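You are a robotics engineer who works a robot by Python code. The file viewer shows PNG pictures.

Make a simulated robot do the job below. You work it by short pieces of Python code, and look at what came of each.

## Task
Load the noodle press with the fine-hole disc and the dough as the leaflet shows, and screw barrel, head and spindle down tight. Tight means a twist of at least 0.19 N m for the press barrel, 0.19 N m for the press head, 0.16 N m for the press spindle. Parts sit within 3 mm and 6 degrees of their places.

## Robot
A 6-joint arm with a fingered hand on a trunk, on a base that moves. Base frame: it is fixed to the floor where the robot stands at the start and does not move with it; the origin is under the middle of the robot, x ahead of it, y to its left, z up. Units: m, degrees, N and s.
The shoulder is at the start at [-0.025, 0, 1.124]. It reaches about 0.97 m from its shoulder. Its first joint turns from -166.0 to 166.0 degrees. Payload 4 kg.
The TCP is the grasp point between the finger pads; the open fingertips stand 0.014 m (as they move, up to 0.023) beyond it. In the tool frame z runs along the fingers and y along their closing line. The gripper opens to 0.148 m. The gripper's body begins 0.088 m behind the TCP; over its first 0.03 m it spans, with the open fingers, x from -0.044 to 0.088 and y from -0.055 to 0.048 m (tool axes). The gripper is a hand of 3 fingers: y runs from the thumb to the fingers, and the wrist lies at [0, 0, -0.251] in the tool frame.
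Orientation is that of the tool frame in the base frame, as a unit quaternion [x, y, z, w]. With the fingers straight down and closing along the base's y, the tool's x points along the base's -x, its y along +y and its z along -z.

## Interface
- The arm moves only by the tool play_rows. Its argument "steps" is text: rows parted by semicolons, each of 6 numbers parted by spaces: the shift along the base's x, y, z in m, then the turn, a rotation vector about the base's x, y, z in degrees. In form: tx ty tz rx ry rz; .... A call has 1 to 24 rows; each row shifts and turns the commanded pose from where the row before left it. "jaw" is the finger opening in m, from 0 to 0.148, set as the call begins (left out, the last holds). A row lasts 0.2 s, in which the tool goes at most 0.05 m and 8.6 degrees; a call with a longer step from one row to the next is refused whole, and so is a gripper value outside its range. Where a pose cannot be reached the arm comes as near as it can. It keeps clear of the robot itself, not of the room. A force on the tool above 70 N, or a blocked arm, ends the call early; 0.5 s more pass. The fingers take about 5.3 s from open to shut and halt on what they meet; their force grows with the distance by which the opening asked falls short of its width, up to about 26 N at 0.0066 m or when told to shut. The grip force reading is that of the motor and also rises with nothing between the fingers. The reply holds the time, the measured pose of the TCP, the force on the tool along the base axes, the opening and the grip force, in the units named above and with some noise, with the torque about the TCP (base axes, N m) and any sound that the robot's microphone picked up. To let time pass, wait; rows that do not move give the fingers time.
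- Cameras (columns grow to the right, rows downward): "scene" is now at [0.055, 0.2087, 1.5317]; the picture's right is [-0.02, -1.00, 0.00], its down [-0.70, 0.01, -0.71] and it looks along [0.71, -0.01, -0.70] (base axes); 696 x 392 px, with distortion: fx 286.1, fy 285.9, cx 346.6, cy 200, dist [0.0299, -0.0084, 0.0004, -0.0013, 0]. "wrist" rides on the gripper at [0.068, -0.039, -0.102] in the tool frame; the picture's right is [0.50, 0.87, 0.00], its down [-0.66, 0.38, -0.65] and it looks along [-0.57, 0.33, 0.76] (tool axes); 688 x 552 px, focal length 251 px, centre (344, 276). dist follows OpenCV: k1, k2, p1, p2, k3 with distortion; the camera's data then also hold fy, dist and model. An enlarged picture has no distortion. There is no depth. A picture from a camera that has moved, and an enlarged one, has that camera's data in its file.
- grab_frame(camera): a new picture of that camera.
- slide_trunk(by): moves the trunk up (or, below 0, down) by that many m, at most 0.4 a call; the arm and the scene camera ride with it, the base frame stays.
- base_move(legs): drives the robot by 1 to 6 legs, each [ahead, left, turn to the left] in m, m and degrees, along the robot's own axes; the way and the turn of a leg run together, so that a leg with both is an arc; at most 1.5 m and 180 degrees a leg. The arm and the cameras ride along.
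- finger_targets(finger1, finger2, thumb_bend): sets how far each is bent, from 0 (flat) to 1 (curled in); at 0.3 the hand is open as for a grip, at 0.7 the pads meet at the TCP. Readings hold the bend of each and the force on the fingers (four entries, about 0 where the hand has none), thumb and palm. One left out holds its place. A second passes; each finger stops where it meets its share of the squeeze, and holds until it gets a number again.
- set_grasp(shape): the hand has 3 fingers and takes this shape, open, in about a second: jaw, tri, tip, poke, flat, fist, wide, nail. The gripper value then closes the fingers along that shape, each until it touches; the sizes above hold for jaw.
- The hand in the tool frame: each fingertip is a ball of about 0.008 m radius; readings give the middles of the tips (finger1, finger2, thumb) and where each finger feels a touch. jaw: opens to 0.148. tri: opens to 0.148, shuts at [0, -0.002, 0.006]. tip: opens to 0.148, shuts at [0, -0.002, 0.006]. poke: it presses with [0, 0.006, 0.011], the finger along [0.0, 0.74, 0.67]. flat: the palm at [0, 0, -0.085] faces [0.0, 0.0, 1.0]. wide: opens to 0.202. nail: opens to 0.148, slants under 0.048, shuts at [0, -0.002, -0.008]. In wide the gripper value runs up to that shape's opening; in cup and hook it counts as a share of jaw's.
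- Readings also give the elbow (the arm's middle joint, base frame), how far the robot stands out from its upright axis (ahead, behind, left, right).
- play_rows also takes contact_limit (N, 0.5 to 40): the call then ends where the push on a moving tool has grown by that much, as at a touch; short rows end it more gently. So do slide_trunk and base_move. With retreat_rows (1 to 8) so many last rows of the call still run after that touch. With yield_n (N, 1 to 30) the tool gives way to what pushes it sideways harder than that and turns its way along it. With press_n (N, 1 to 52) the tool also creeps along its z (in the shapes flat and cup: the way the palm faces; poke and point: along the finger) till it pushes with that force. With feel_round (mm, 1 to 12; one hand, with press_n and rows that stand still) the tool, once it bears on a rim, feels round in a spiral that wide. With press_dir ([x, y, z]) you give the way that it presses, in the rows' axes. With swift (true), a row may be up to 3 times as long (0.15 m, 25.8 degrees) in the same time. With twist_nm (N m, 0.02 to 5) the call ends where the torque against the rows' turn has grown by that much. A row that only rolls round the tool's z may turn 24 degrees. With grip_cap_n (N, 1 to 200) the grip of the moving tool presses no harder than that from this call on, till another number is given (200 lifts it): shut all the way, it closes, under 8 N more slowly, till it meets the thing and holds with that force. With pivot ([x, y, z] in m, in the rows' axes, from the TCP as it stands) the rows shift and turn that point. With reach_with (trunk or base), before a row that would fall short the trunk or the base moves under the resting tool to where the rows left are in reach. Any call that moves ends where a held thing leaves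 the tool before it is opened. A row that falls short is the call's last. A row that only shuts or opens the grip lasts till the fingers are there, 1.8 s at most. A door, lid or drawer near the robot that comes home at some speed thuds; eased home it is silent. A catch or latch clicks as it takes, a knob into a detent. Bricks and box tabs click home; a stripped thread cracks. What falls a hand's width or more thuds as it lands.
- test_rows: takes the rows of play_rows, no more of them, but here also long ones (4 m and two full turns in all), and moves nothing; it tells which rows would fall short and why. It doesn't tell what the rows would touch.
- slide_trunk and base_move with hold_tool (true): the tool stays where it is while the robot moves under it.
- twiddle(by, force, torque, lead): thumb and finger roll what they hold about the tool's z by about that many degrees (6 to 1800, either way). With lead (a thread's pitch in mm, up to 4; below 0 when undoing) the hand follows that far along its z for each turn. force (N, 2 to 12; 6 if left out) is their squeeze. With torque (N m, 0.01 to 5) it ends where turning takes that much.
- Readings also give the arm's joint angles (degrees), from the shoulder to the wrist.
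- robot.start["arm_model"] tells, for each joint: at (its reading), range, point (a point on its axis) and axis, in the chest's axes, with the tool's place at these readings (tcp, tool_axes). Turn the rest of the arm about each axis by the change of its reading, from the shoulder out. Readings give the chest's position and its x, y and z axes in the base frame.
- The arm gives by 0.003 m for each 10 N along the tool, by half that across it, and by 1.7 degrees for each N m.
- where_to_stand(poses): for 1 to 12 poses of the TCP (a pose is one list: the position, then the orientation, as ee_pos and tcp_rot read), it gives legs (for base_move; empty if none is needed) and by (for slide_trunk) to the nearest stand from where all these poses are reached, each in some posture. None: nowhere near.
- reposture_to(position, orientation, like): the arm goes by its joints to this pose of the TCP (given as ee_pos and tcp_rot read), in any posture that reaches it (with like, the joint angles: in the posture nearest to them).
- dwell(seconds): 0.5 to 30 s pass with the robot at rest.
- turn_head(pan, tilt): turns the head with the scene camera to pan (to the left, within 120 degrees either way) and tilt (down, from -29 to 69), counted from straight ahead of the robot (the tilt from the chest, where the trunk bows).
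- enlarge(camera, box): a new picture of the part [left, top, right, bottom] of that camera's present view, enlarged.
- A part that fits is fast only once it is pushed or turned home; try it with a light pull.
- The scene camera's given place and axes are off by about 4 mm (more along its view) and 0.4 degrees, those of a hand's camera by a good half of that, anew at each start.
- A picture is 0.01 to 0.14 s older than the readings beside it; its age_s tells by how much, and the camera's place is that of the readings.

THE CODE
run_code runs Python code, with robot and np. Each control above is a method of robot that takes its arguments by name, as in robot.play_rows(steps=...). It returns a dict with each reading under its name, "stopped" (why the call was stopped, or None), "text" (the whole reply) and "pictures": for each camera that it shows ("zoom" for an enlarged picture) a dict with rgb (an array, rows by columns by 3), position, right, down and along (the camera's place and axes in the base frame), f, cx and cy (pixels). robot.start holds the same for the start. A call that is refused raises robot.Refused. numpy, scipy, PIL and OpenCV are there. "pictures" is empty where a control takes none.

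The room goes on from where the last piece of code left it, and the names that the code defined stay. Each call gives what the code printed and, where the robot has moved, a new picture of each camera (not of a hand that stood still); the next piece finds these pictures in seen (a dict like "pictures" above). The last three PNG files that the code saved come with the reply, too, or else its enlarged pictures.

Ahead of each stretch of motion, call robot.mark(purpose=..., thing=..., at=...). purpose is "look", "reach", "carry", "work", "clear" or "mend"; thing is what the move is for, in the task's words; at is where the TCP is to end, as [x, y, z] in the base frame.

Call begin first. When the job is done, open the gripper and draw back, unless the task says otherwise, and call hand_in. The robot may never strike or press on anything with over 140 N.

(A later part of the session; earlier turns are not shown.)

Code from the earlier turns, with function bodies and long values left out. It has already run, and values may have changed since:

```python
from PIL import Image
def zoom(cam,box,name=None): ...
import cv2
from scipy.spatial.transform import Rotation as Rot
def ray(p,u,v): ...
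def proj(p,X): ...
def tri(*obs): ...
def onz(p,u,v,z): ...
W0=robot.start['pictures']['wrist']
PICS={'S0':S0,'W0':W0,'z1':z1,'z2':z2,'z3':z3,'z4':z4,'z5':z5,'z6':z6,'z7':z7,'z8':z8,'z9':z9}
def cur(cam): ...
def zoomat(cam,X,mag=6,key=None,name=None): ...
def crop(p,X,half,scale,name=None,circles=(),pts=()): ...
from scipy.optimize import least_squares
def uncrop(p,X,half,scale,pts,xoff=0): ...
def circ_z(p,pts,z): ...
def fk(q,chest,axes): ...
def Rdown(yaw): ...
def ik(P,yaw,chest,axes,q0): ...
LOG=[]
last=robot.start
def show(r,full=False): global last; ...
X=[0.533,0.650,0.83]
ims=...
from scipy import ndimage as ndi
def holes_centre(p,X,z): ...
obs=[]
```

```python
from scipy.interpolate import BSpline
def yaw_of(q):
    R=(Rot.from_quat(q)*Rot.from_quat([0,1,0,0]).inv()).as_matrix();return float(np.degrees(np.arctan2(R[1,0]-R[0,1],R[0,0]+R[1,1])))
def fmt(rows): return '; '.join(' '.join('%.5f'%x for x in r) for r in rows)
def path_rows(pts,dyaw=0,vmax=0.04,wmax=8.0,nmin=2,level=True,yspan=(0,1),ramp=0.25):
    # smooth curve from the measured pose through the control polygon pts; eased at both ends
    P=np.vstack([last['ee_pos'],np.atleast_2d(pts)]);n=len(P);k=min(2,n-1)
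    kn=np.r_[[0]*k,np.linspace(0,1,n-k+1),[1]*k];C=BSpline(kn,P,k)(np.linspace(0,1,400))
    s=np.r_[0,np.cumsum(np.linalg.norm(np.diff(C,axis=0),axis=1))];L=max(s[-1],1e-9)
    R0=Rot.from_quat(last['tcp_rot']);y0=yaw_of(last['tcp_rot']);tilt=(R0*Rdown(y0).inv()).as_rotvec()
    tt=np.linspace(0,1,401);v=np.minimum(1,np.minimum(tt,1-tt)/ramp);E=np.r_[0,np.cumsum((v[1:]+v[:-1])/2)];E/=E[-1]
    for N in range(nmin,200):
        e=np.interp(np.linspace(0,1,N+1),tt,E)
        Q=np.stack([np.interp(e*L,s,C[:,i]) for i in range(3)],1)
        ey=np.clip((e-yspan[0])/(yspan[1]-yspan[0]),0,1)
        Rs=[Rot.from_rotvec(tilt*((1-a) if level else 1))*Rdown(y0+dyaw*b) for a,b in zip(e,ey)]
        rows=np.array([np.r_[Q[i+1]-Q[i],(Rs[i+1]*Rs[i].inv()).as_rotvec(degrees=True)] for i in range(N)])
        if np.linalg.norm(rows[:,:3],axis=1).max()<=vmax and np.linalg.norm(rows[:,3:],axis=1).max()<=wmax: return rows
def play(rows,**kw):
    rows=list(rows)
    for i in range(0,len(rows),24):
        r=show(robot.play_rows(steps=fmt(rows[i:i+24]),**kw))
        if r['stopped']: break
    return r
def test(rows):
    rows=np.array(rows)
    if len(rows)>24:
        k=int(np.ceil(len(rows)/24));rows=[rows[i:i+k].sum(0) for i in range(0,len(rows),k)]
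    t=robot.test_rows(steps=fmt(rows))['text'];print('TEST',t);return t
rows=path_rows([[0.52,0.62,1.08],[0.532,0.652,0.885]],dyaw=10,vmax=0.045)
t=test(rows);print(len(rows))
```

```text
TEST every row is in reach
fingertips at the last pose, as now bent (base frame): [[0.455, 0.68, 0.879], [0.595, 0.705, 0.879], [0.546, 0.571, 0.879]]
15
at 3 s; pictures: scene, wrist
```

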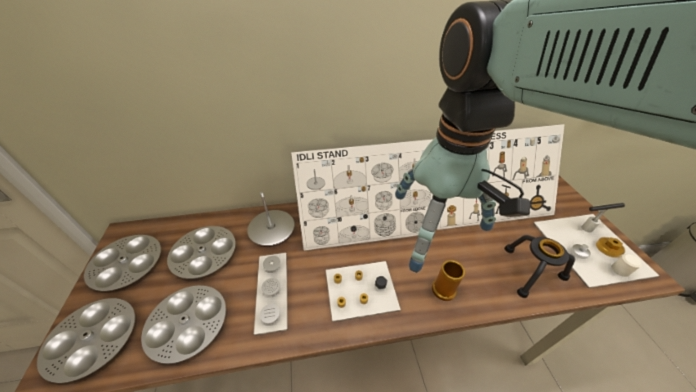

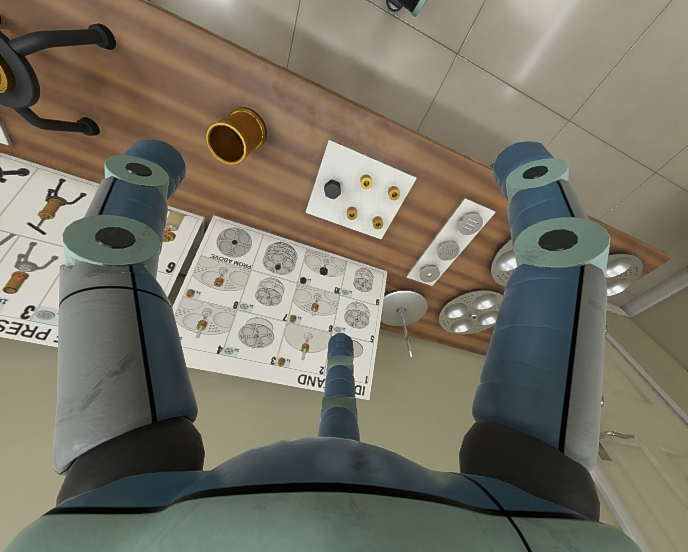

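```python
robot.mark(purpose='reach',thing='fine-hole disc',at=[0.532,0.652,0.842])
r=play(rows,jaw=0.062)
print(r['stands out'],r['chest position'],r['trunk travel left (down, up)'])
PICS['W2']=cur('wrist');PICS['S2']=cur('scene')
z=zoomat('wrist',[0.532,0.652,0.845],2.5,'w2_disc','a.png')
z=zoomat('scene',[0.532,0.652,0.86],4,'s2_disc','b.png')
```

```text
time: 6.3 | ee_pos: [0.5326, 0.6522, 0.8855] | tcp_rot: [-0.087, 0.996, 0.001, 0.0] | ft_force: [-0.6, 0.3, 0.1] | wrist_torque: [0.0, 0.01, 0.02] | width: 0.0625 | finger_force: 0.1 | finger forces: [0.0, 0.0, 0.0, 0.0, 0.0, 0.1] | fingertips: [[0.0342, 0.0192, 0.0066], [-0.0335, 0.0195, 0.0049], [-0.0002, -0.0397, 0.0064]] | joint angles: [-41.1, 47.2, 0.0, 75.0, -6.4, 52.2, -55.0] | joints allow a turn about the tool's z of: [220.0, -110.0]
[0.506, 0.279, 0.462, 0.26] [0.0356, 0.2485, 1.1274] [-0.274, 0.043]
at 6 s; pictures: scene, wrist, a.png, b.png
```

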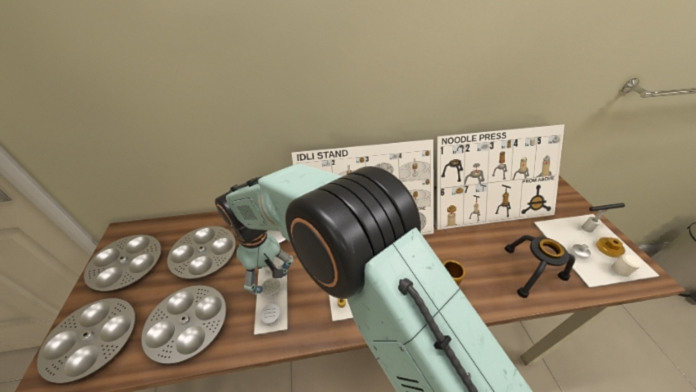

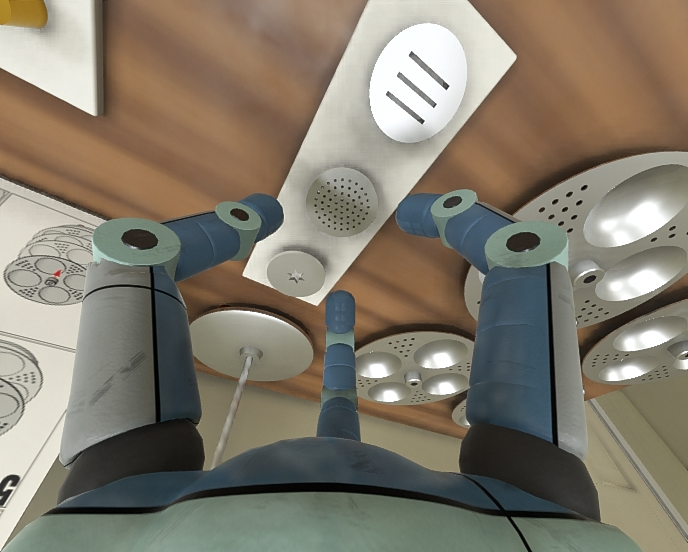

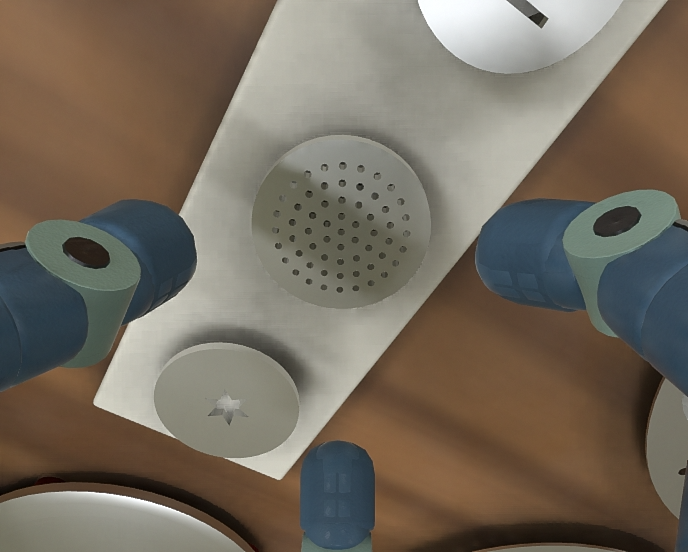

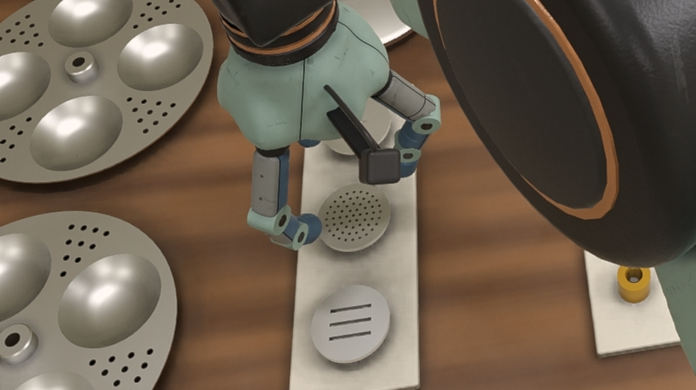

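```python
def toolR(r=None): return Rot.from_quat((r or last)['tcp_rot']).as_matrix()
def t2b(X,r=None): r=r or last;return np.array(X)@toolR(r).T+np.array(r['ee_pos'])
def b2t(X,r=None): r=r or last;return (np.array(X)-np.array(r['ee_pos']))@toolR(r)
def edge_pts(p,c,r,w=0.002,sign=0,ang=(0,360),n=90,chan=None):
    g=p['rgb'].astype(float);g=ndi.gaussian_filter(g,(0.8,0.8,0));out=[]
    for t in np.radians(np.linspace(ang[0],ang[1],n,endpoint=False)):
        rr=np.linspace(r-w,r+w,61);q=proj(p,np.array(c)+rr[:,None]*np.array([np.cos(t),np.sin(t),0]))
        if q.min()<1 or q[:,0].max()>g.shape[1]-2 or q[:,1].max()>g.shape[0]-2: continue
        v=np.stack([ndi.map_coordinates(g[...,i],[q[:,1],q[:,0]],order=1) for i in range(3)],1)
        d=np.gradient(ndi.gaussian_filter1d(v,1.5,axis=0),axis=0)
        m=np.linalg.norm(d,axis=1) if sign==0 else sign*(d@np.array(chan if chan is not None else [1,1,1]))
        i=m.argmax()
        if 1<i<59: out.append(q[i])
    return np.array(out)
def fit_circle(p,c,r,w=0.002,tol=0.0003,**kw):
    c=np.array(c,float);rng=np.random.default_rng(0)
    for it in range(2):
        pts=edge_pts(p,c,r,w if it==0 else w/2,**kw);P=np.array([onz(p,u,v,c[2])[:2] for u,v in pts]);best=None
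        for j in range(400):
            Q=P[rng.choice(len(P),3,replace=False)]
            try:s=np.linalg.solve(np.c_[2*Q,np.ones(3)],(Q**2).sum(1))
            except Exception: continue
            k=abs(np.linalg.norm(P-s[:2],axis=1)-np.sqrt(s[2]+s[0]**2+s[1]**2))<tol
            if best is None or k.sum()>best.sum():best=k
        c,r,sd=circ_z(p,pts[best],c[2])
    return c,float(r),sd,int(best.sum())
p=PICS['w2_disc']
for zz in (0.822,0.826,0.83): print(circ_z(p,[(252,224),(341,140),(431,224),(341,309),(278,285),(404,285)],zz),onz(p,341,231,zz))
o2=(p,341,231)
print(tri(obs[1],o2),tri(obs[3],o2),tri(obs[1],obs[3],o2))
im=cv2.resize(p['rgb'],None,fx=2,fy=2,interpolation=cv2.INTER_CUBIC)
for f in last['fingertips']:
    B=t2b(f);d=B-p['position'];dist=np.linalg.norm(d);d/=dist;e1=np.cross(d,[0,0,1]);e1/=np.linalg.norm(e1);e2=np.cross(d,e1)
    for t in np.linspace(0,6.28,40):
        q=proj(p,B+0.008*(np.cos(t)*e1+np.sin(t)*e2))[0]*2+0.5;cv2.circle(im,(int(q[0]),int(q[1])),1,(255,0,0),-1)
Image.fromarray(im).save('a.png')
W=PICS['W2']
for nm,(u,v),off in [('thumb dip',(239,215),0.009),('thumb pip',(140,240),0.010)]:
    o,d=ray(W,u,v);ot=b2t(o);dt=d@toolR();print(nm,ot+dt*(off-ot[0])/dt[0])
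print(b2t(W['position']),[np.array(W[k])@toolR() for k in('right','down','along')])
```

```text
(array([0.5317, 0.6506, 0.822 ]), np.float64(0.02538), 0.0001) [0.5314 0.6502 0.822 ]
(array([0.5302, 0.6494, 0.826 ]), np.float64(0.02477), 0.0001) [0.5299 0.6491 0.826 ]
(array([0.5288, 0.6482, 0.83  ]), np.float64(0.02416), 0.0001) [0.5285 0.6479 0.83  ]
(array([0.5294, 0.6472, 0.832 ]), [0.0016, 0.0016]) (array([0.527 , 0.6462, 0.8359]), [0.0006, 0.0006]) (array([0.529 , 0.6474, 0.8328]), [0.002, 0.0013, 0.0014])
thumb dip [ 0.009  -0.0523 -0.0122]
thumb pip [ 0.01   -0.0691 -0.045 ]
[ 0.0703 -0.0393 -0.1035] [array([0.4994, 0.8664, 0.0018]), array([-0.6563,  0.3797, -0.6521]), array([-0.5656,  0.3243,  0.7581])]
at 6 s; pictures: a.png
```

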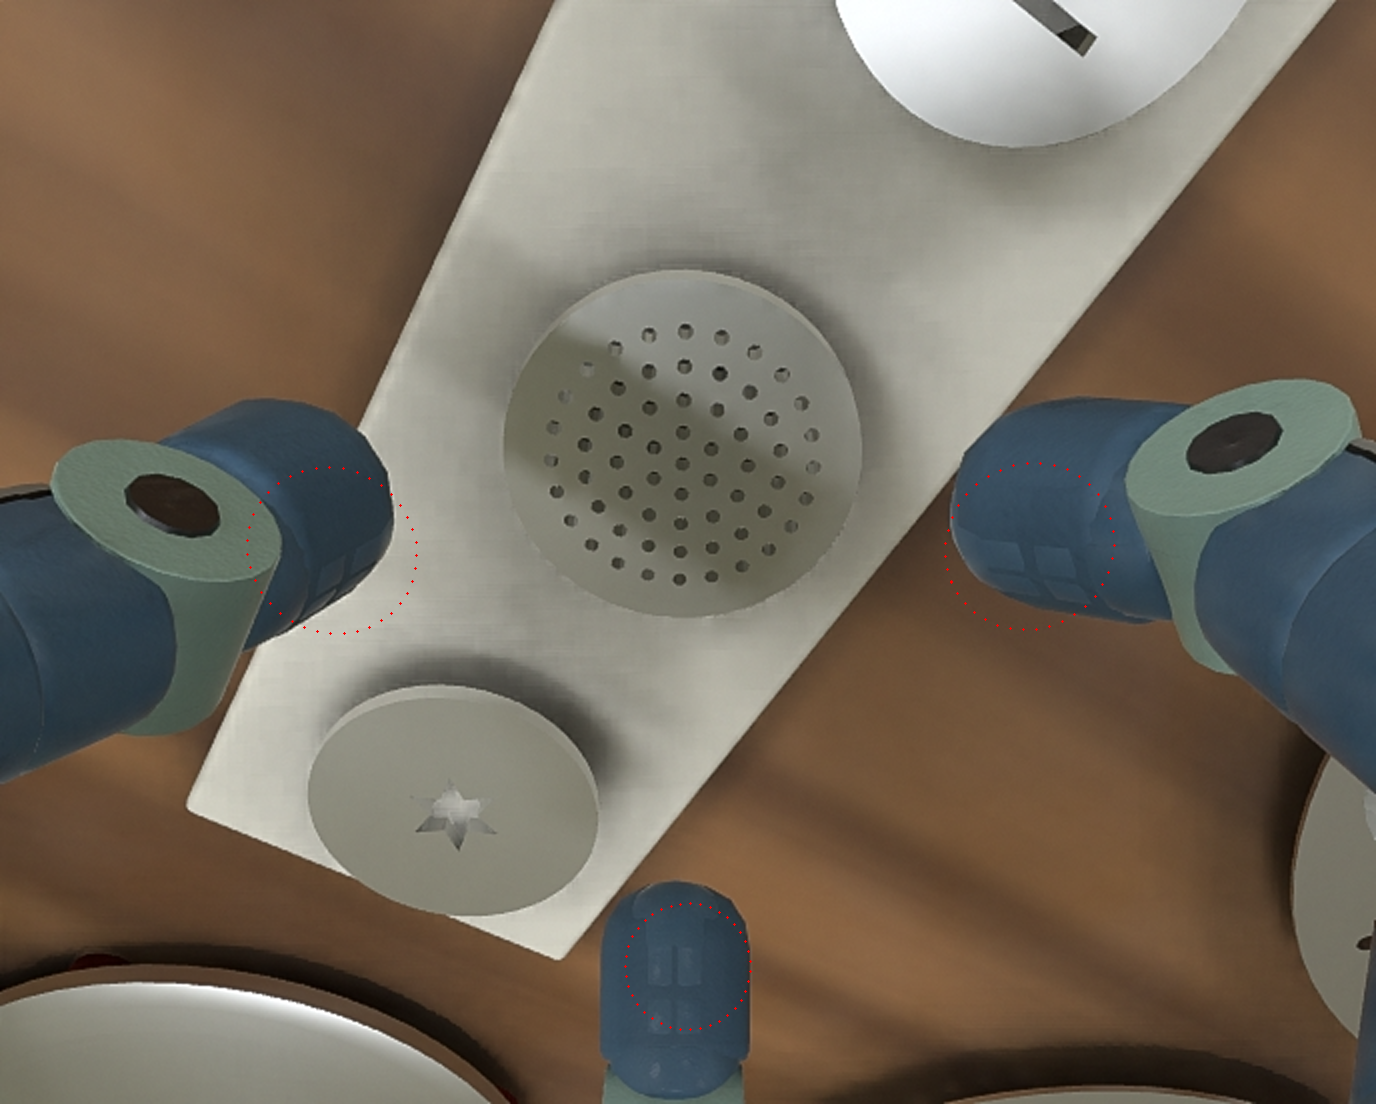

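```python
for i in range(6):
    r=robot.grab_frame(camera='wrist');w=r['pictures']['wrist']
    print({k:v for k,v in r.items() if k not in('pictures',)} if i==0 else '',w['position'],w['right'],w['along'])
print(PICS['w2_disc']['position'],PICS['W2']['position'],PICS['W1']['position'],PICS['w1_disc']['position'],PICS['W0']['position'],PICS['w0_disc']['position'])
print(PICS['S1']['position'],PICS['s1_disc']['position'],PICS['S2']['position'],PICS['S1']['along'],PICS['S2']['along'])
print({k:v for k,v in robot.test_rows(steps='0 0 0 0 0 0').items() if k!='pictures'})
```

```text
{'stopped': None, 'text': 'taken', 'taken': ''} [0.4702 0.6011 0.9889] [-0.642   0.7667 -0.0002] [ 0.5007  0.419  -0.7574]
 [0.4702 0.6011 0.9889] [-0.642   0.7667 -0.0002] [ 0.5007  0.419  -0.7574]
 [0.4702 0.6011 0.9889] [-0.642   0.7667 -0.0002] [ 0.5007  0.419  -0.7574]
 [0.4702 0.6011 0.9889] [-0.642   0.7667 -0.0002] [ 0.5007  0.419  -0.7574]
 [0.4702 0.6011 0.9889] [-0.642   0.7667 -0.0002] [ 0.5007  0.419  -0.7574]
 [0.4702 0.6011 0.9889] [-0.642   0.7667 -0.0002] [ 0.5007  0.419  -0.7574]
[0.4702 0.6011 0.9889] [0.4702 0.6011 0.9889] [0.3602 0.2753 1.3005] [0.3602 0.2753 1.3005] [0.2711 0.0263 1.3006] [0.2711 0.0263 1.3006]
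[0.1445 0.4569 1.5318] [0.1445 0.4569 1.5318] [0.1446 0.4571 1.5318] [ 0.7136 -0.0101 -0.7005] [ 0.7136 -0.0101 -0.7005]
{'stopped': None, 'text': 'every row is in reach\nfingertips at the last pose, as now bent (base frame): [[0.495, 0.665, 0.879], [0.561, 0.677, 0.88], [0.539, 0.614, 0.879]]', 'every row is in reach': '', 'fingertips at the last pose, as now bent (base frame)': [[0.495, 0.665, 0.879], [0.561, 0.677, 0.88], [0.539, 0.614, 0.879]]}
at 6 s; pictures: scene, wrist
```

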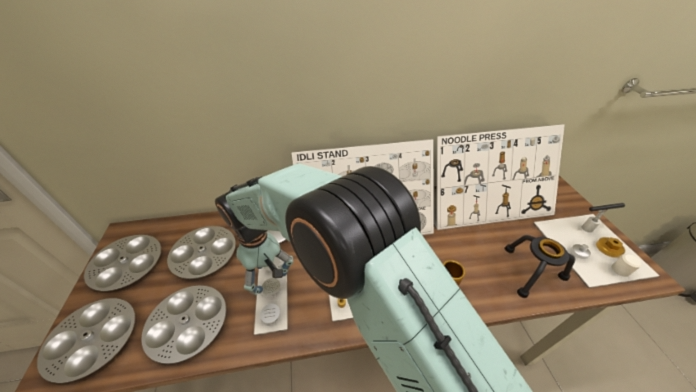

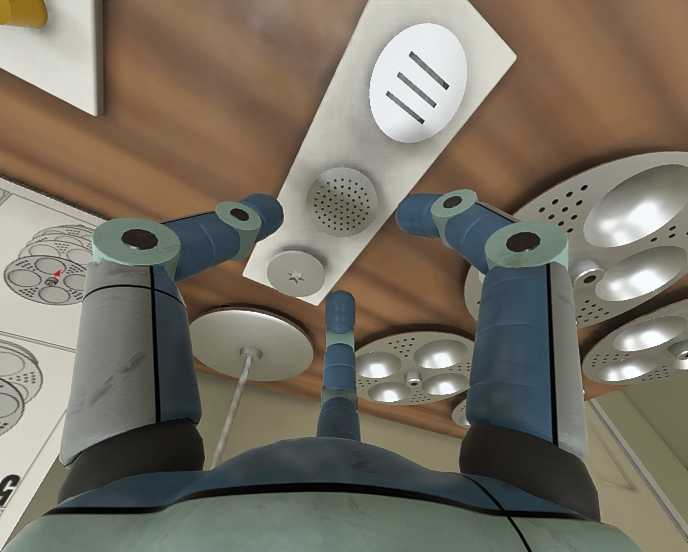

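```python
z=zoom('wrist',[200,170,315,262]);PICS['w2_th']=z;i1=z['rgb']
z=zoom('wrist',[380,165,495,257]);PICS['w2_f1']=z;i2=z['rgb']
z=zoom('wrist',[283,280,398,372]);PICS['w2_f2']=z;i3=z['rgb']
Image.fromarray(np.hstack([i1,i2])).save('a.png')
def ortho(p,x0,x1,y0,y1,z,res):
    xs=np.arange(x1,x0,-res);ys=np.arange(y1,y0,-res);XX,YY=np.meshgrid(xs,ys,indexing='ij')
    P=np.stack([XX.ravel(),YY.ravel(),np.full(XX.size,z)],1);q=proj(p,P).astype(np.float32)
    return cv2.remap(np.ascontiguousarray(p['rgb']),q[:,0].reshape(XX.shape),q[:,1].reshape(XX.shape),cv2.INTER_CUBIC)
PICS['w2_strip']=zoom('wrist',[230,230,345,322]);PICS['w2_mat']=zoom('wrist',[0,0,172,138]);PICS['w2_stripF']=zoom('wrist',[360,0,532,138])
Image.fromarray(np.hstack([PICS['w2_strip']['rgb'],PICS['w1_disc']['rgb']])).save('b.png')
Image.fromarray(np.hstack([PICS['w1_mat']['rgb'],PICS['w2_mat']['rgb']])).save('c.png')
```

```text
at 6 s; pictures: a.png, b.png, c.png
```

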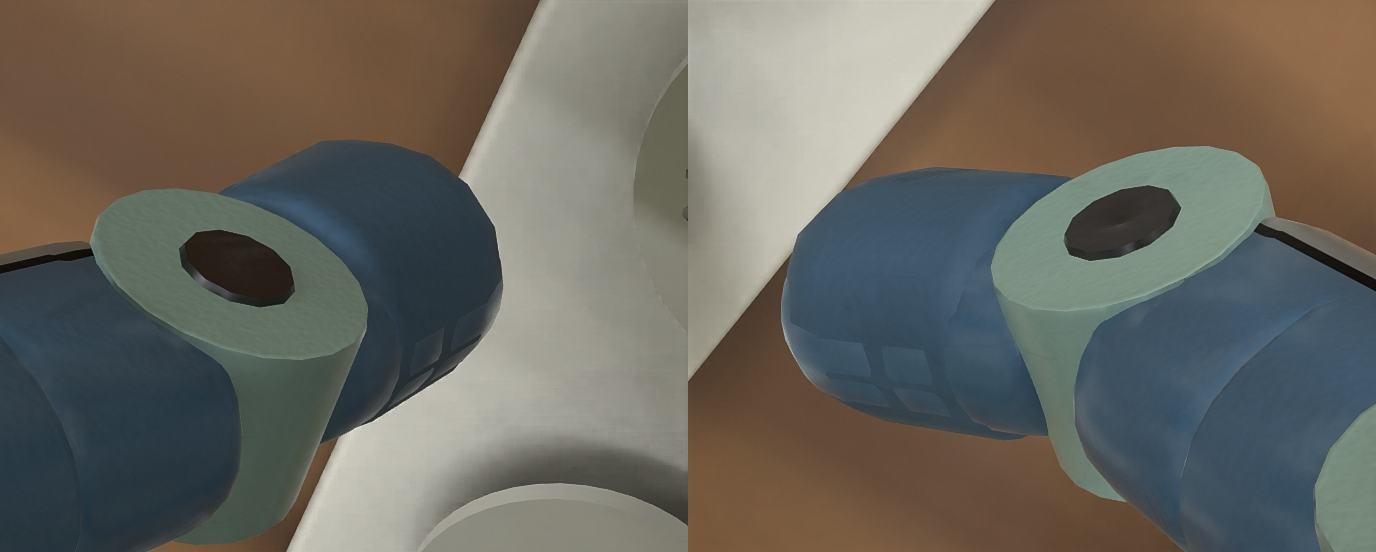

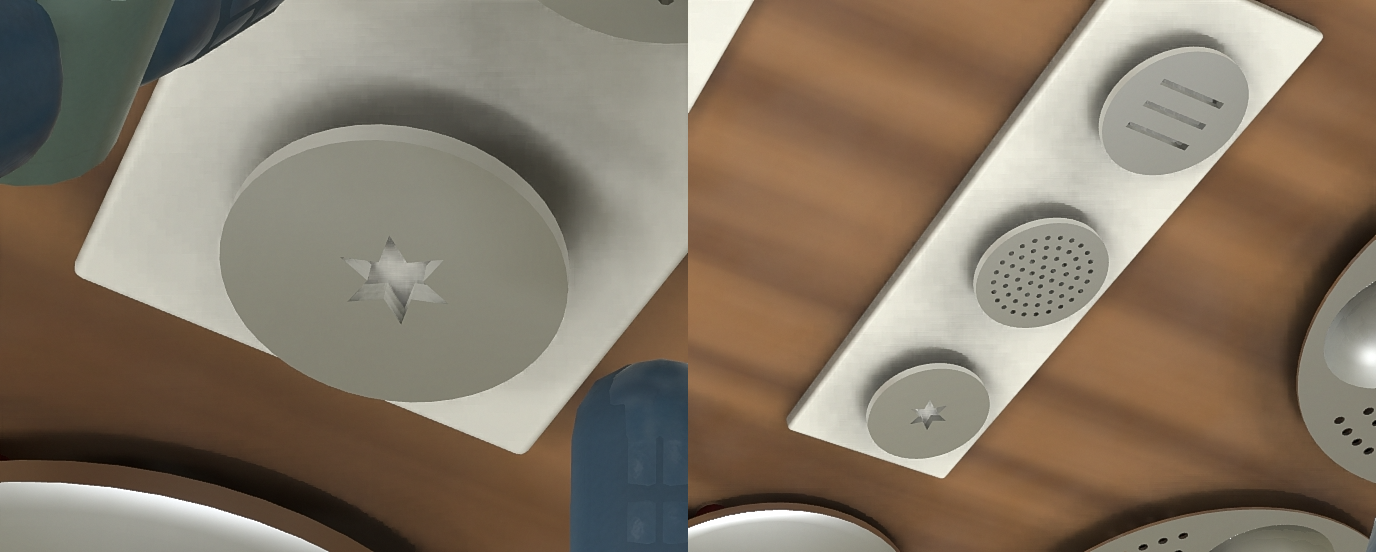

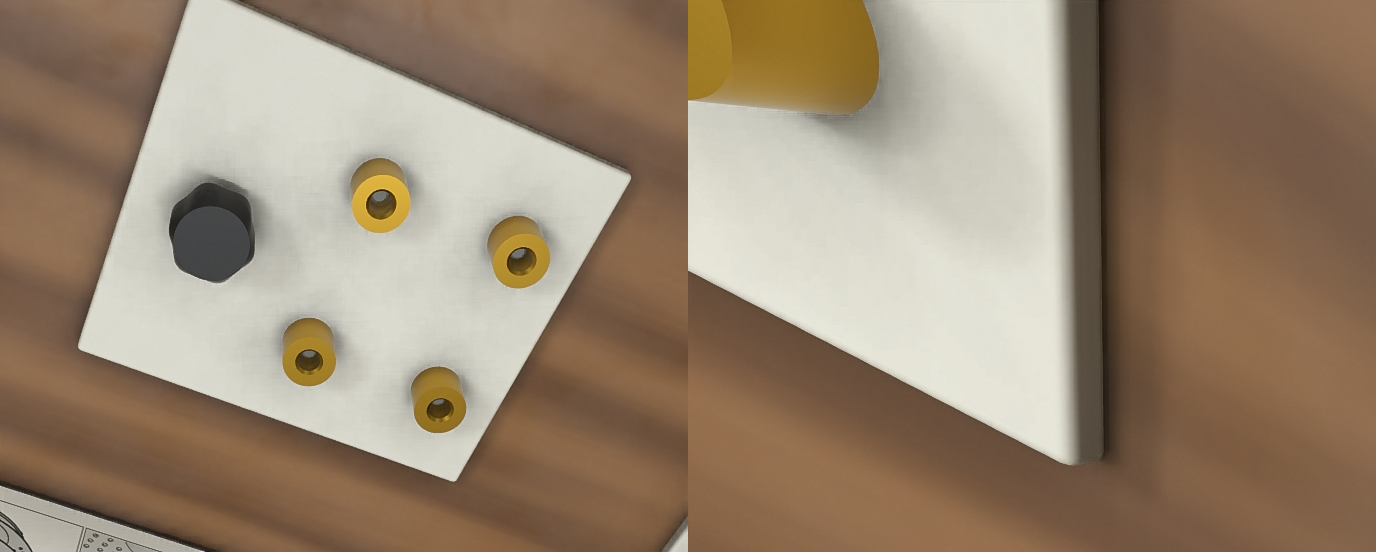

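```python
P_=PICS
TR={ 'matBL':[('z8',78,128),('z7',279,354),('w1_mat',456,481),('w2_mat',1072-688,464)],
 'matBR':[('z8',346,95),('z7',33,279),('w1_mat',78,348)],
 'matFL':[('z8',58,330),('z7',430,186),('w1_mat',631,176)],
 'stripBR':[('z4',431,31),('z7',346,463),('w1_disc',789-688,429),('w2_strip',77,274)],
 'stripBL':[('z4',307,45),('w1_disc',943-688,478),('w2_strip',522,454)],
 'star':[('z4',347,69),('z7',436,464),('w1_disc',928.5-688,414.5),('w2_strip',395,280)],
 'disc':[(k,*o[1:]) for k,o in zip(['s0_disc','w0_disc','s1_disc','w1_disc'],obs)]+[('w2_disc',341,231)],
 'rmatFL':[('z3',353,308),('z5',511,184),('s1_parts',283,375.5)],
 'headtop':[('z3',477,154),('z5',149,291),('s1_parts',391.5,191)],
 'rmatFR':[('z3',608,269),('s1_parts',563,327)],'rmatBL':[('z3',222,92),('s1_parts',65,110.5)]}
def camof(p): return 's' if p['rgb'].shape[1]==696 else 'w'
sift=cv2.SIFT_create(4000)
def match(ka,kb,gate=0.004,nmax=40):
    A,B=PICS[ka],PICS[kb];fa=sift.detectAndCompute(cv2.cvtColor(A['rgb'],cv2.COLOR_RGB2GRAY),None);fb=sift.detectAndCompute(cv2.cvtColor(B['rgb'],cv2.COLOR_RGB2GRAY),None)
    out=[]
    for m,n in cv2.BFMatcher().knnMatch(fa[1],fb[1],k=2):
        if m.distance<0.7*n.distance:
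            ua=np.array(fa[0][m.queryIdx].pt)-.25;ub=np.array(fb[0][m.trainIdx].pt)-.25
            X,res=tri((A,*ua),(B,*ub))
            if max(res)<gate and 0.78<X[2]<1.1 and 0.4<X[0]<0.95: out.append((m.distance,[(ka,*ua),(kb,*ub)]))
    out.sort(key=lambda x:x[0]);return [o[1] for o in out[:nmax]]
for ka,kb in [('s0_leaf','s1_leaf'),('w0_leaf','w1_leaf'),('s0_leaf','w0_leaf'),('s1_leaf','w1_leaf'),('s0_leaf','w1_leaf'),('z1','z2')]:
    ms=match(ka,kb);print(ka,kb,len(ms))
    for i,m in enumerate(ms):TR['_%s%s%d'%(ka,kb,i)]=m
CAL={'s':np.zeros(6),'w':np.zeros(6)}
def cal(p,x=None):
    if isinstance(p,str):p=PICS[p]
    x=CAL[camof(p)] if x is None else x
    M=np.stack([p['right'],p['down'],p['along']],1);M2=M@Rot.from_rotvec(x[3:],degrees=True).as_matrix()
    q=dict(p);q.update(position=np.array(p['position'])+M@x[:3]/1000,right=M2[:,0],down=M2[:,1],along=M2[:,2]);return q
def ba(extra=None):
    def f(x):
        C={};res=[]
        for n,t in TR.items():
            for k,_,_ in t:
                if k not in C: C[k]=cal(PICS[k],x[:6] if camof(PICS[k])=='s' else x[6:])
            X,_=tri(*[(C[k],u,v) for k,u,v in t])
            for k,u,v in t:
                o,d=ray(C[k],u,v);res+=list(np.cross(X-o,d)/(0.0005 if n[0]=='_' else 0.0003))
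        return np.r_[res,x/np.array([4,4,8,.4,.4,.4,2,2,4,.25,.25,.25]),extra(x) if extra else []]
    s=least_squares(f,np.r_[CAL['s'],CAL['w']],loss='soft_l1',diff_step=None,x_scale=1.0,max_nfev=12)
    CAL['s'],CAL['w']=s.x[:6],s.x[6:];print(CAL,'rms',np.sqrt(np.mean(s.fun**2)),'sd',np.sqrt(np.diag(np.linalg.inv(s.jac.T@s.jac))))
    for n,t in TR.items():
        if n[0]!='_':print(n,*tri(*[(cal(k),u,v) for k,u,v in t]))
ba()
```

```text
s0_leaf s1_leaf 40
w0_leaf w1_leaf 40
s0_leaf w0_leaf 40
s1_leaf w1_leaf 40
s0_leaf w1_leaf 40
z1 z2 40
{'s': array([ 2.6441,  2.4185,  2.3769,  0.4349, -0.2207, -0.2085]), 'w': array([-3.3844,  6.8441, 15.5195, -0.063 ,  0.1101, -0.5508])} rms 0.4625870727354882 sd [3.6224 4.3207 5.8287 0.1449 0.0724 0.0378 2.6712 4.2283 6.5289 0.0957
 0.0918 0.0747]
matBL [0.6017 0.5106 0.8044] [0.0006, 0.0006, 0.0007, 0.0001]
matBR [0.6307 0.3343 0.802 ] [0.0006, 0.0004, 0.0006]
matFL [0.4557 0.488  0.8019] [0.0002, 0.0002, 0.0003]
stripBR [0.6631 0.6354 0.8032] [0.0005, 0.0012, 0.0014, 0.0004]
stripBL [0.6491 0.7113 0.8064] [0.0004, 0.0004, 0.0004]
star [0.6176 0.6678 0.8206] [0.0001, 0.0005, 0.0007, 0.0003]
disc [0.5434 0.6559 0.8212] [0.0002, 0.0003, 0.0001, 0.0003, 0.0003]
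rmatFL [ 0.5464 -0.2155  0.8007] [0.0007, 0.0008, 0.0004]
headtop [ 0.6756 -0.3548  0.8341] [0.0002, 0.0003, 0.0001]
rmatFR [ 0.5808 -0.4312  0.8022] [0.0001, 0.0001]
rmatBL [ 0.782  -0.1783  0.8041] [0.0005, 0.0005]
at 6 s; pictures: none, as the robot has not moved
```

```python
def balls(p,r,scale=2,box=None,col=(255,0,0),im=None):
    if im is None: im=cv2.resize(p['rgb'],None,fx=scale,fy=scale,interpolation=cv2.INTER_CUBIC)
    for f in r['fingertips']:
        B=t2b(f,r);d=B-p['position'];dist=np.linalg.norm(d);d/=dist;e1=np.cross(d,[0,0,1]);e1/=np.linalg.norm(e1);e2=np.cross(d,e1)
        for t in np.linspace(0,6.28,40):
            q=(proj(p,B+0.008*(np.cos(t)*e1+np.sin(t)*e2))[0]+.5)*scale-.5;cv2.circle(im,(int(round(q[0])),int(round(q[1]))),1,col,-1)
    return im
Image.fromarray(balls(W0,robot.start)[200:900]).save('a.png')
Image.fromarray(balls(PICS['w2_f2'],last,1)).save('b.png')
im=balls(PICS['s2_disc'],last,4);im=balls(cal('s2_disc'),last,4,col=(0,255,0),im=im)
Image.fromarray(im[300:1100,850:1900]).save('c.png')
```

```text
at 6 s; pictures: a.png, b.png, c.png
```

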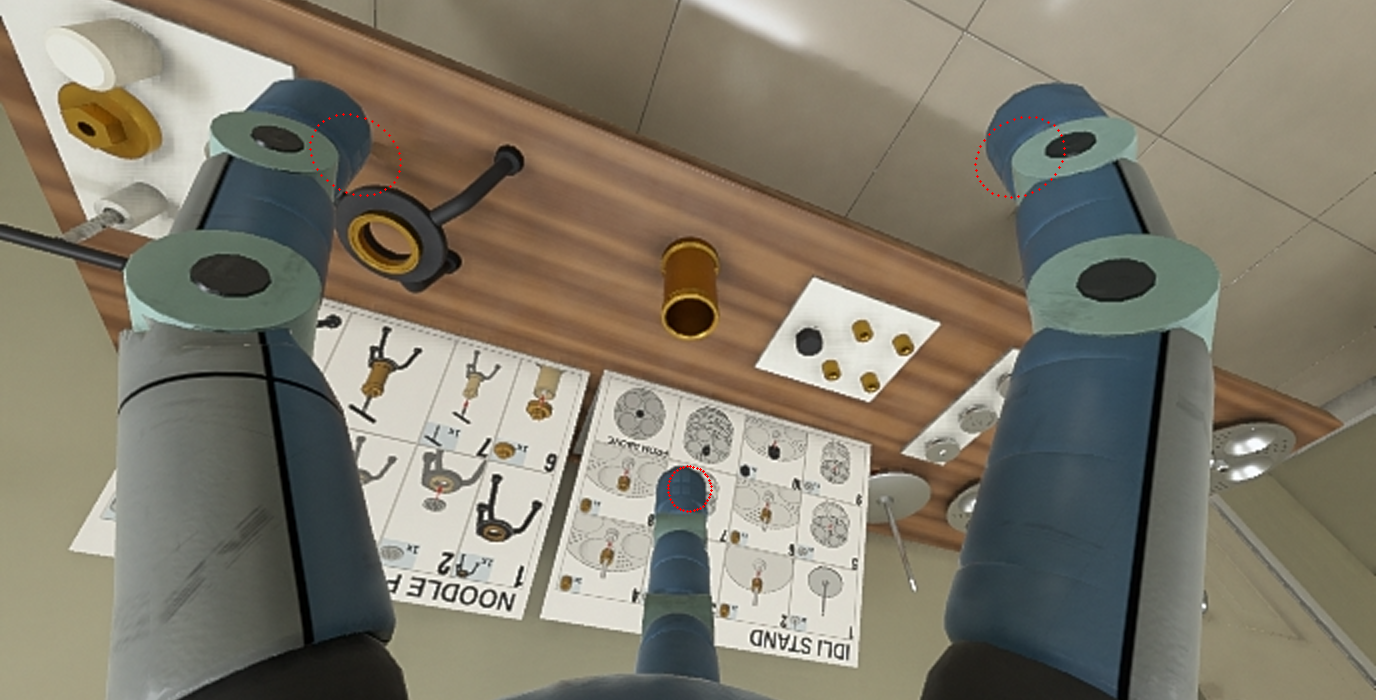

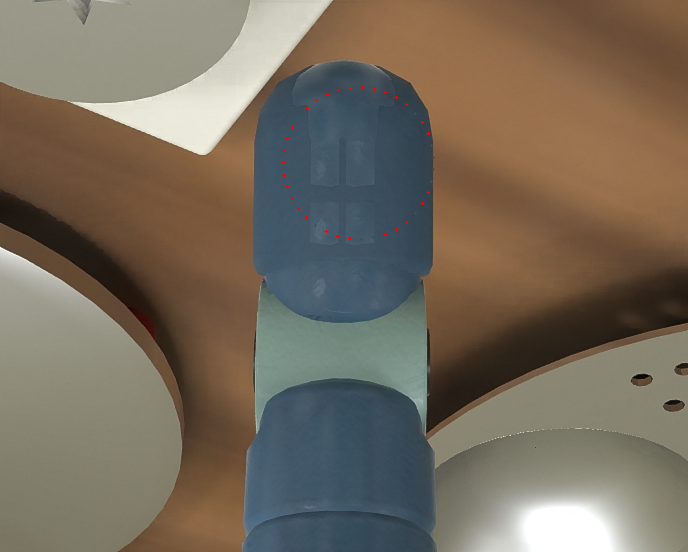

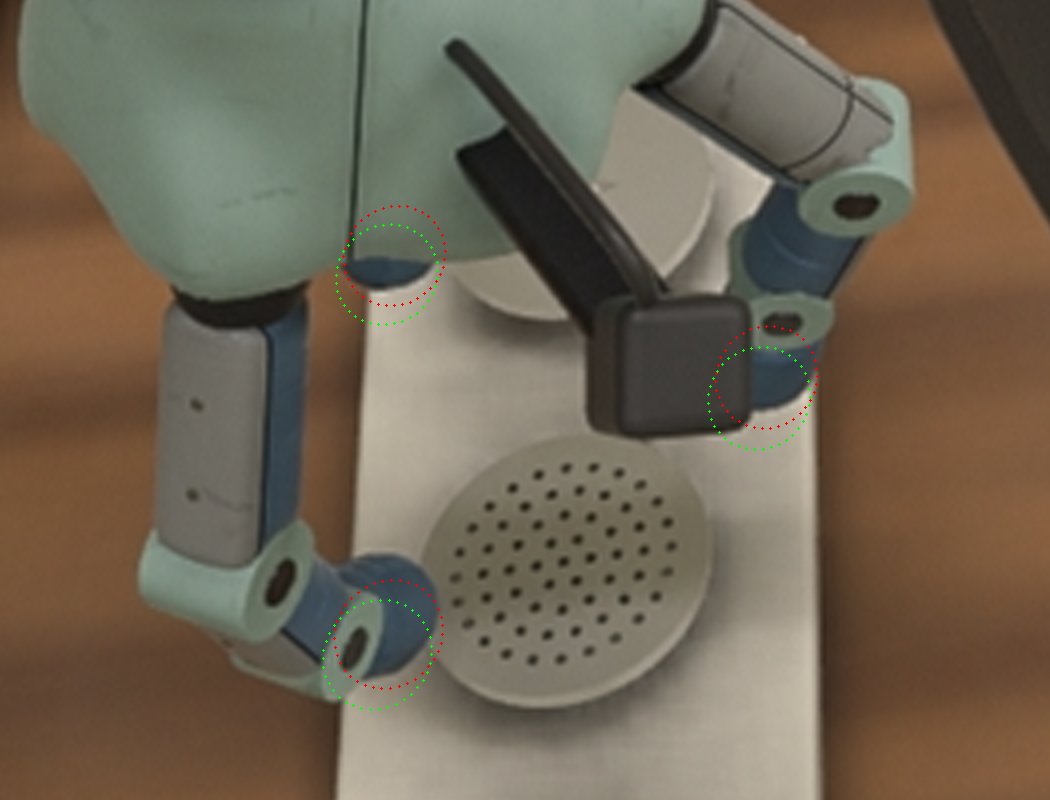

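```python
print(last['pictures']['wrist']['position'],b2t(last['pictures']['wrist']['position']))
MP=np.array([0.0682,-0.0394,-0.1023]);_r=np.array([0.5,0.8660254,0]);_a=np.array([-0.6541*0.8660254,0.6541*0.5,0.7564]);_a/=np.linalg.norm(_a);MM=np.stack([_r,np.cross(_a,_r),_a],1)
def pose_of(p,tips=None):
    if isinstance(p,str):p=PICS[p]
    R=Rot.from_matrix(np.stack([p['right'],p['down'],p['along']],1)@MM.T)
    return {'ee_pos':np.array(p['position'])-R.apply(MP),'tcp_rot':R.as_quat(),'fingertips':tips}
print(pose_of('W0'),pose_of('W1'),pose_of('W2'))
f0=robot.start['fingertips'];f2=last['fingertips']
TAN=[('W0',185.3,167,f0[2]),('W0',493.3,172,f0[0]),('W0',340.3,332.8,f0[1]),('z5',640,305,f0[2]),
     ('w2_th',502,290,f2[2]),('w2_th',492,326,f2[2]),('w2_f1',93,312,f2[0]),('w2_f1',103,352,f2[0]),('w2_f2',343,61,f2[1]),('w2_f2',303,73,f2[1]),('w2_f2',383,73,f2[1])]
def tan_res(x):
    out=[]
    for k,u,v,f in TAN:
        o,d=ray(cal(k,x[6:12]),u,v);B=t2b(f,pose_of(k));out.append((np.linalg.norm(np.cross(B-o,d))-0.008)/0.0004)
    return np.array(out)
def grp(k): return (camof(PICS[k]),)+tuple(np.round(PICS[k]['position'],3))
GE={}
def ba(extra=tan_res,quiet=False):
    ks=sorted({k for t in TR.values() for k,_,_ in t});gs=sorted({grp(k) for k in ks})
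    O=[];
    for ti,(n,t) in enumerate(TR.items()):
        for k,u,v in t:
            p=PICS[k];M=np.stack([p['right'],p['down'],p['along']],1);o,d=ray(p,u,v)
            O.append((ti,gs.index(grp(k)),0 if camof(p)=='s' else 1,o,M,np.linalg.solve(M,d),0.0006 if n[0]=='_' else 0.0003))
    ti,gi,ci,o0,M,dc,sg=[np.array(z) for z in zip(*O)];nt=len(TR)
    def solve(x):
        c=x[:12].reshape(2,6);g=x[12:].reshape(-1,6)
        d=np.einsum('nij,nj->ni',M,Rot.from_rotvec(c[ci,3:],degrees=True).apply(dc));d=Rot.from_rotvec(g[gi,3:],degrees=True).apply(d);d/=np.linalg.norm(d,axis=1)[:,None]
        o=o0+np.einsum('nij,nj->ni',M,c[ci,:3])/1000+g[gi,:3]/1000
        Pm=np.eye(3)-d[:,:,None]*d[:,None,:];A=np.zeros((nt,3,3));b=np.zeros((nt,3));np.add.at(A,ti,Pm);np.add.at(b,ti,np.einsum('nij,nj->ni',Pm,o))
        X=np.linalg.solve(A,b[...,None])[...,0];return X,np.cross(X[ti]-o,d)
    def f(x):
        X,e=solve(x);e=e/sg[:,None];e=e/(1+(e**2).sum(1,keepdims=True)/2)**0.35
        return np.r_[e.ravel(),x[:12]/np.array([4,4,8,.4,.4,.4,2,2,4,.25,.25,.25]),(x[12:].reshape(-1,6)/np.array([.7,.7,.5,.04,.04,.05])).ravel(),extra(x)]
    s=least_squares(f,np.r_[np.zeros(12+6*len(gs))]+1e-3)
    CAL['s'],CAL['w']=s.x[:6],s.x[6:12];print(CAL,'rms',np.sqrt(np.mean(s.fun**2)),'\nsd',np.sqrt(np.diag(np.linalg.inv(s.jac.T@s.jac)))[:12]);print('extra',extra(s.x))
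    X,e=solve(s.x)
    if not quiet:
        print(s.x[12:].reshape(-1,6).round(2))
        for i,n in enumerate(TR):
            if n[0]!='_':print(n,X[i],(np.linalg.norm(e[ti==i],axis=1)*1000).round(1))
    return dict(zip(TR,X))
XS=ba()
print(circ_z(cal('w2_disc'),[(252,224),(341,140),(431,224),(341,309),(278,285),(404,285)],XS['disc'][2]))
```

```text
Traceback (most recent call last):
  File "code18", line 1, in <module>
    print(last['pictures']['wrist']['position'],b2t(last['pictures']['wrist']['position']))
          ~~~~~~~~~~~~~~~~^^^^^^^^^
KeyError: 'wrist'
at 6 s; pictures: none, as the robot has not moved
```

```python
MP=np.array([0.0682,-0.0394,-0.1023]);_r=np.array([0.5,0.8660254,0]);_a=np.array([-0.6541*0.8660254,0.6541*0.5,0.7564]);_a/=np.linalg.norm(_a);MM=np.stack([_r,np.cross(_a,_r),_a],1)
def pose_of(p,tips=None):
    if isinstance(p,str):p=PICS[p]
    R=Rot.from_matrix(np.stack([p['right'],p['down'],p['along']],1)@MM.T)
    return {'ee_pos':np.array(p['position'])-R.apply(MP),'tcp_rot':R.as_quat(),'fingertips':tips}
print(pose_of('W0'),pose_of('W1'),pose_of('W2'))
f0=robot.start['fingertips'];f2=last['fingertips']
TAN=[('W0',185.3,167,f0[2]),('W0',493.3,172,f0[0]),('W0',340.3,332.8,f0[1]),('z5',640,305,f0[2]),
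     ('w2_th',502,290,f2[2]),('w2_th',492,326,f2[2]),('w2_f1',93,312,f2[0]),('w2_f1',103,352,f2[0]),('w2_f2',343,61,f2[1]),('w2_f2',303,73,f2[1]),('w2_f2',383,73,f2[1])]
def tan_res(x):
    out=[]
    for k,u,v,f in TAN:
        o,d=ray(cal(k,x[6:12]),u,v);B=t2b(f,pose_of(k));out.append((np.linalg.norm(np.cross(B-o,d))-0.008)/0.0004)
    return np.array(out)
def grp(k): return (camof(PICS[k]),)+tuple(np.round(PICS[k]['position'],3))
def ba(extra=tan_res,quiet=False):
    ks=sorted({k for t in TR.values() for k,_,_ in t});gs=sorted({grp(k) for k in ks})
    O=[];
    for ti,(n,t) in enumerate(TR.items()):
        for k,u,v in t:
            p=PICS[k];M=np.stack([p['right'],p['down'],p['along']],1);o,d=ray(p,u,v)
            O.append((ti,gs.index(grp(k)),0 if camof(p)=='s' else 1,o,M,np.linalg.solve(M,d),0.0006 if n[0]=='_' else 0.0003))
    ti,gi,ci,o0,M,dc,sg=[np.array(z) for z in zip(*O)];nt=len(TR)
    def solve(x):
        c=x[:12].reshape(2,6);g=x[12:].reshape(-1,6)
        d=np.einsum('nij,nj->ni',M,Rot.from_rotvec(c[ci,3:],degrees=True).apply(dc));d=Rot.from_rotvec(g[gi,3:],degrees=True).apply(d);d/=np.linalg.norm(d,axis=1)[:,None]
        o=o0+np.einsum('nij,nj->ni',M,c[ci,:3])/1000+g[gi,:3]/1000
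        Pm=np.eye(3)-d[:,:,None]*d[:,None,:];A=np.zeros((nt,3,3));b=np.zeros((nt,3));np.add.at(A,ti,Pm);np.add.at(b,ti,np.einsum('nij,nj->ni',Pm,o))
        X=np.linalg.solve(A,b[...,None])[...,0];return X,np.cross(X[ti]-o,d)
    def f(x):
        X,e=solve(x);e=e/sg[:,None];e=e/(1+(e**2).sum(1,keepdims=True)/2)**0.35
        return np.r_[e.ravel(),x[:12]/np.array([4,4,8,.4,.4,.4,2,2,4,.25,.25,.25]),(x[12:].reshape(-1,6)/np.array([.7,.7,.5,.04,.04,.05])).ravel(),extra(x)]
    s=least_squares(f,np.r_[np.zeros(12+6*len(gs))]+1e-3)
    CAL['s'],CAL['w']=s.x[:6],s.x[6:12];print(CAL,'rms',np.sqrt(np.mean(s.fun**2)),'\nsd',np.sqrt(np.diag(np.linalg.inv(s.jac.T@s.jac)))[:12]);print('extra',extra(s.x))
    X,e=solve(s.x)
    if not quiet:
        print(s.x[12:].reshape(-1,6).round(2))
        for i,n in enumerate(TR):
            if n[0]!='_':print(n,X[i],(np.linalg.norm(e[ti==i],axis=1)*1000).round(1))
    return dict(zip(TR,X))
XS=ba()
print(circ_z(cal('w2_disc'),[(252,224),(341,140),(431,224),(341,309),(278,285),(404,285)],XS['disc'][2]))
```

```text
{'ee_pos': array([0.3393, 0.0657, 1.1983]), 'tcp_rot': array([ 0.0004,  1.    ,  0.0002, -0.0001]), 'fingertips': None} {'ee_pos': array([0.4284, 0.315 , 1.1983]), 'tcp_rot': array([-0.0015,  1.    ,  0.0005,  0.0004]), 'fingertips': None} {'ee_pos': array([0.5305, 0.6516, 0.8865]), 'tcp_rot': array([-0.0866,  0.9962, -0.0005, -0.0006]), 'fingertips': None}
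{'s': array([ 4.7727,  2.3918, -6.587 ,  0.0302, -0.1708, -0.0593]), 'w': array([ 1.8229,  1.9775,  6.0949,  0.0844,  0.0283, -0.2843])} rms 0.27590581932091524 
sd [1.3987 2.1473 0.9979 0.1665 0.0984 0.1102 0.2872 0.373  0.3919 0.1128
 0.0939 0.1386]
extra [-1.1574 -1.4062 -0.2737 -1.1442  1.5784  2.1543  0.8993  1.4837  1.2943
  1.3623  0.3946]
[[-0.13 -0.   -0.01  0.   -0.    0.01]
 [ 0.04 -0.14  0.   -0.    0.   -0.01]
 [-0.21  0.47  0.08 -0.    0.01  0.04]
 [ 0.06 -0.68 -0.2  -0.02 -0.   -0.03]
 [ 0.24  0.35  0.13  0.01 -0.   -0.  ]]
matBL [0.5897 0.5081 0.8086] [0.8 0.4 0.5 0.2]
matBR [0.6169 0.3316 0.8077] [0.8 0.4 0.7]
matFL [0.4436 0.4854 0.8079] [0.2 0.1 0.3]
stripBR [0.6514 0.6323 0.8073] [0.6 1.  1.1 0.4]
stripBL [0.6385 0.7087 0.8096] [0.3 0.3 0.2]
star [0.6062 0.6648 0.825 ] [0.  0.3 0.4 0.2]
disc [0.5321 0.6533 0.8257] [0.2 0.2 0.1 0.  0.1]
rmatFL [ 0.5316 -0.2154  0.806 ] [1.1 1.1 0.5]
headtop [ 0.6609 -0.3554  0.8373] [0.2 0.2 0.1]
rmatFR [ 0.5658 -0.431   0.8064] [0. 0.]
rmatBL [ 0.7675 -0.1798  0.8067] [0.5 0.5]
(array([0.532 , 0.6531, 0.8257]), np.float64(0.02429), 0.0001)
at 6 s; pictures: none, as the robot has not moved
```

```python
def sync(key=None):
    global last
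    w=cur('wrist');ps=pose_of(w);last=dict(last);last['ee_pos']=ps['ee_pos'];last['tcp_rot']=ps['tcp_rot']
    if key:PICS[key]=w
    y=yaw_of(ps['tcp_rot']);print('pose',ps['ee_pos'],'yaw %.1f'%y,'tilt',(Rot.from_quat(ps['tcp_rot'])*Rdown(y).inv()).as_rotvec(degrees=True)[:2].round(2));return w
sync()
robot.mark(purpose='reach',thing='fine-hole disc',at=[0.532,0.653,0.8335])
r=play(path_rows([[0.5321,0.6533,0.8335]],vmax=0.015))
sync('W3')
z=zoomat('wrist',[0.532,0.653,0.828],3.5,'w3_disc')
for zz in (0.8237,0.8257,0.8277): print(fit_circle(cal(z),onz(cal(z),*proj(cal(z),[0.5321,0.6531,0.8257])[0],zz),0.0243,ang=(-45,125)))
print(fit_circle(cal('w2_disc'),[0.5321,0.6531,0.8257],0.0243,ang=(-45,125)))
Image.fromarray(balls(cal(z),last,2)).save('a.png')
```

```text
pose [0.5305 0.6516 0.8865] yaw 9.9 tilt [-0.07  0.06]
time: 7.7 | ee_pos: [0.5348, 0.6542, 0.8317] | tcp_rot: [-0.087, 0.996, 0.001, 0.0] | ft_force: [0.3, 0.1, -0.8] | wrist_torque: [-0.05, -0.03, -0.02] | width: 0.0625 | finger_force: 0.0 | finger forces: [0.0, 0.1, 0.0, 0.0, 0.0, 0.0] | fingertips: [[0.0342, 0.0192, 0.0066], [-0.0335, 0.0195, 0.0049], [-0.0002, -0.0397, 0.0064]] | joint angles: [-40.7, 52.8, 0.0, 73.8, -6.8, 47.9, -54.8] | joints allow a turn about the tool's z of: [220.0, -110.0]
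pose [0.5346 0.6538 0.8317] yaw 9.9 tilt [-0.1   0.04]
(array([0.5345, 0.6535, 0.8237]), 0.02445, 0.00011, 85)
(array([0.5335, 0.6527, 0.8257]), 0.02397, 0.0001, 85)
(array([0.5324, 0.6518, 0.8277]), 0.02351, 9e-05, 85)
(array([0.5319, 0.6529, 0.8257]), 0.02431, 9e-05, 86)
at 8 s; pictures: scene, wrist, a.png
```

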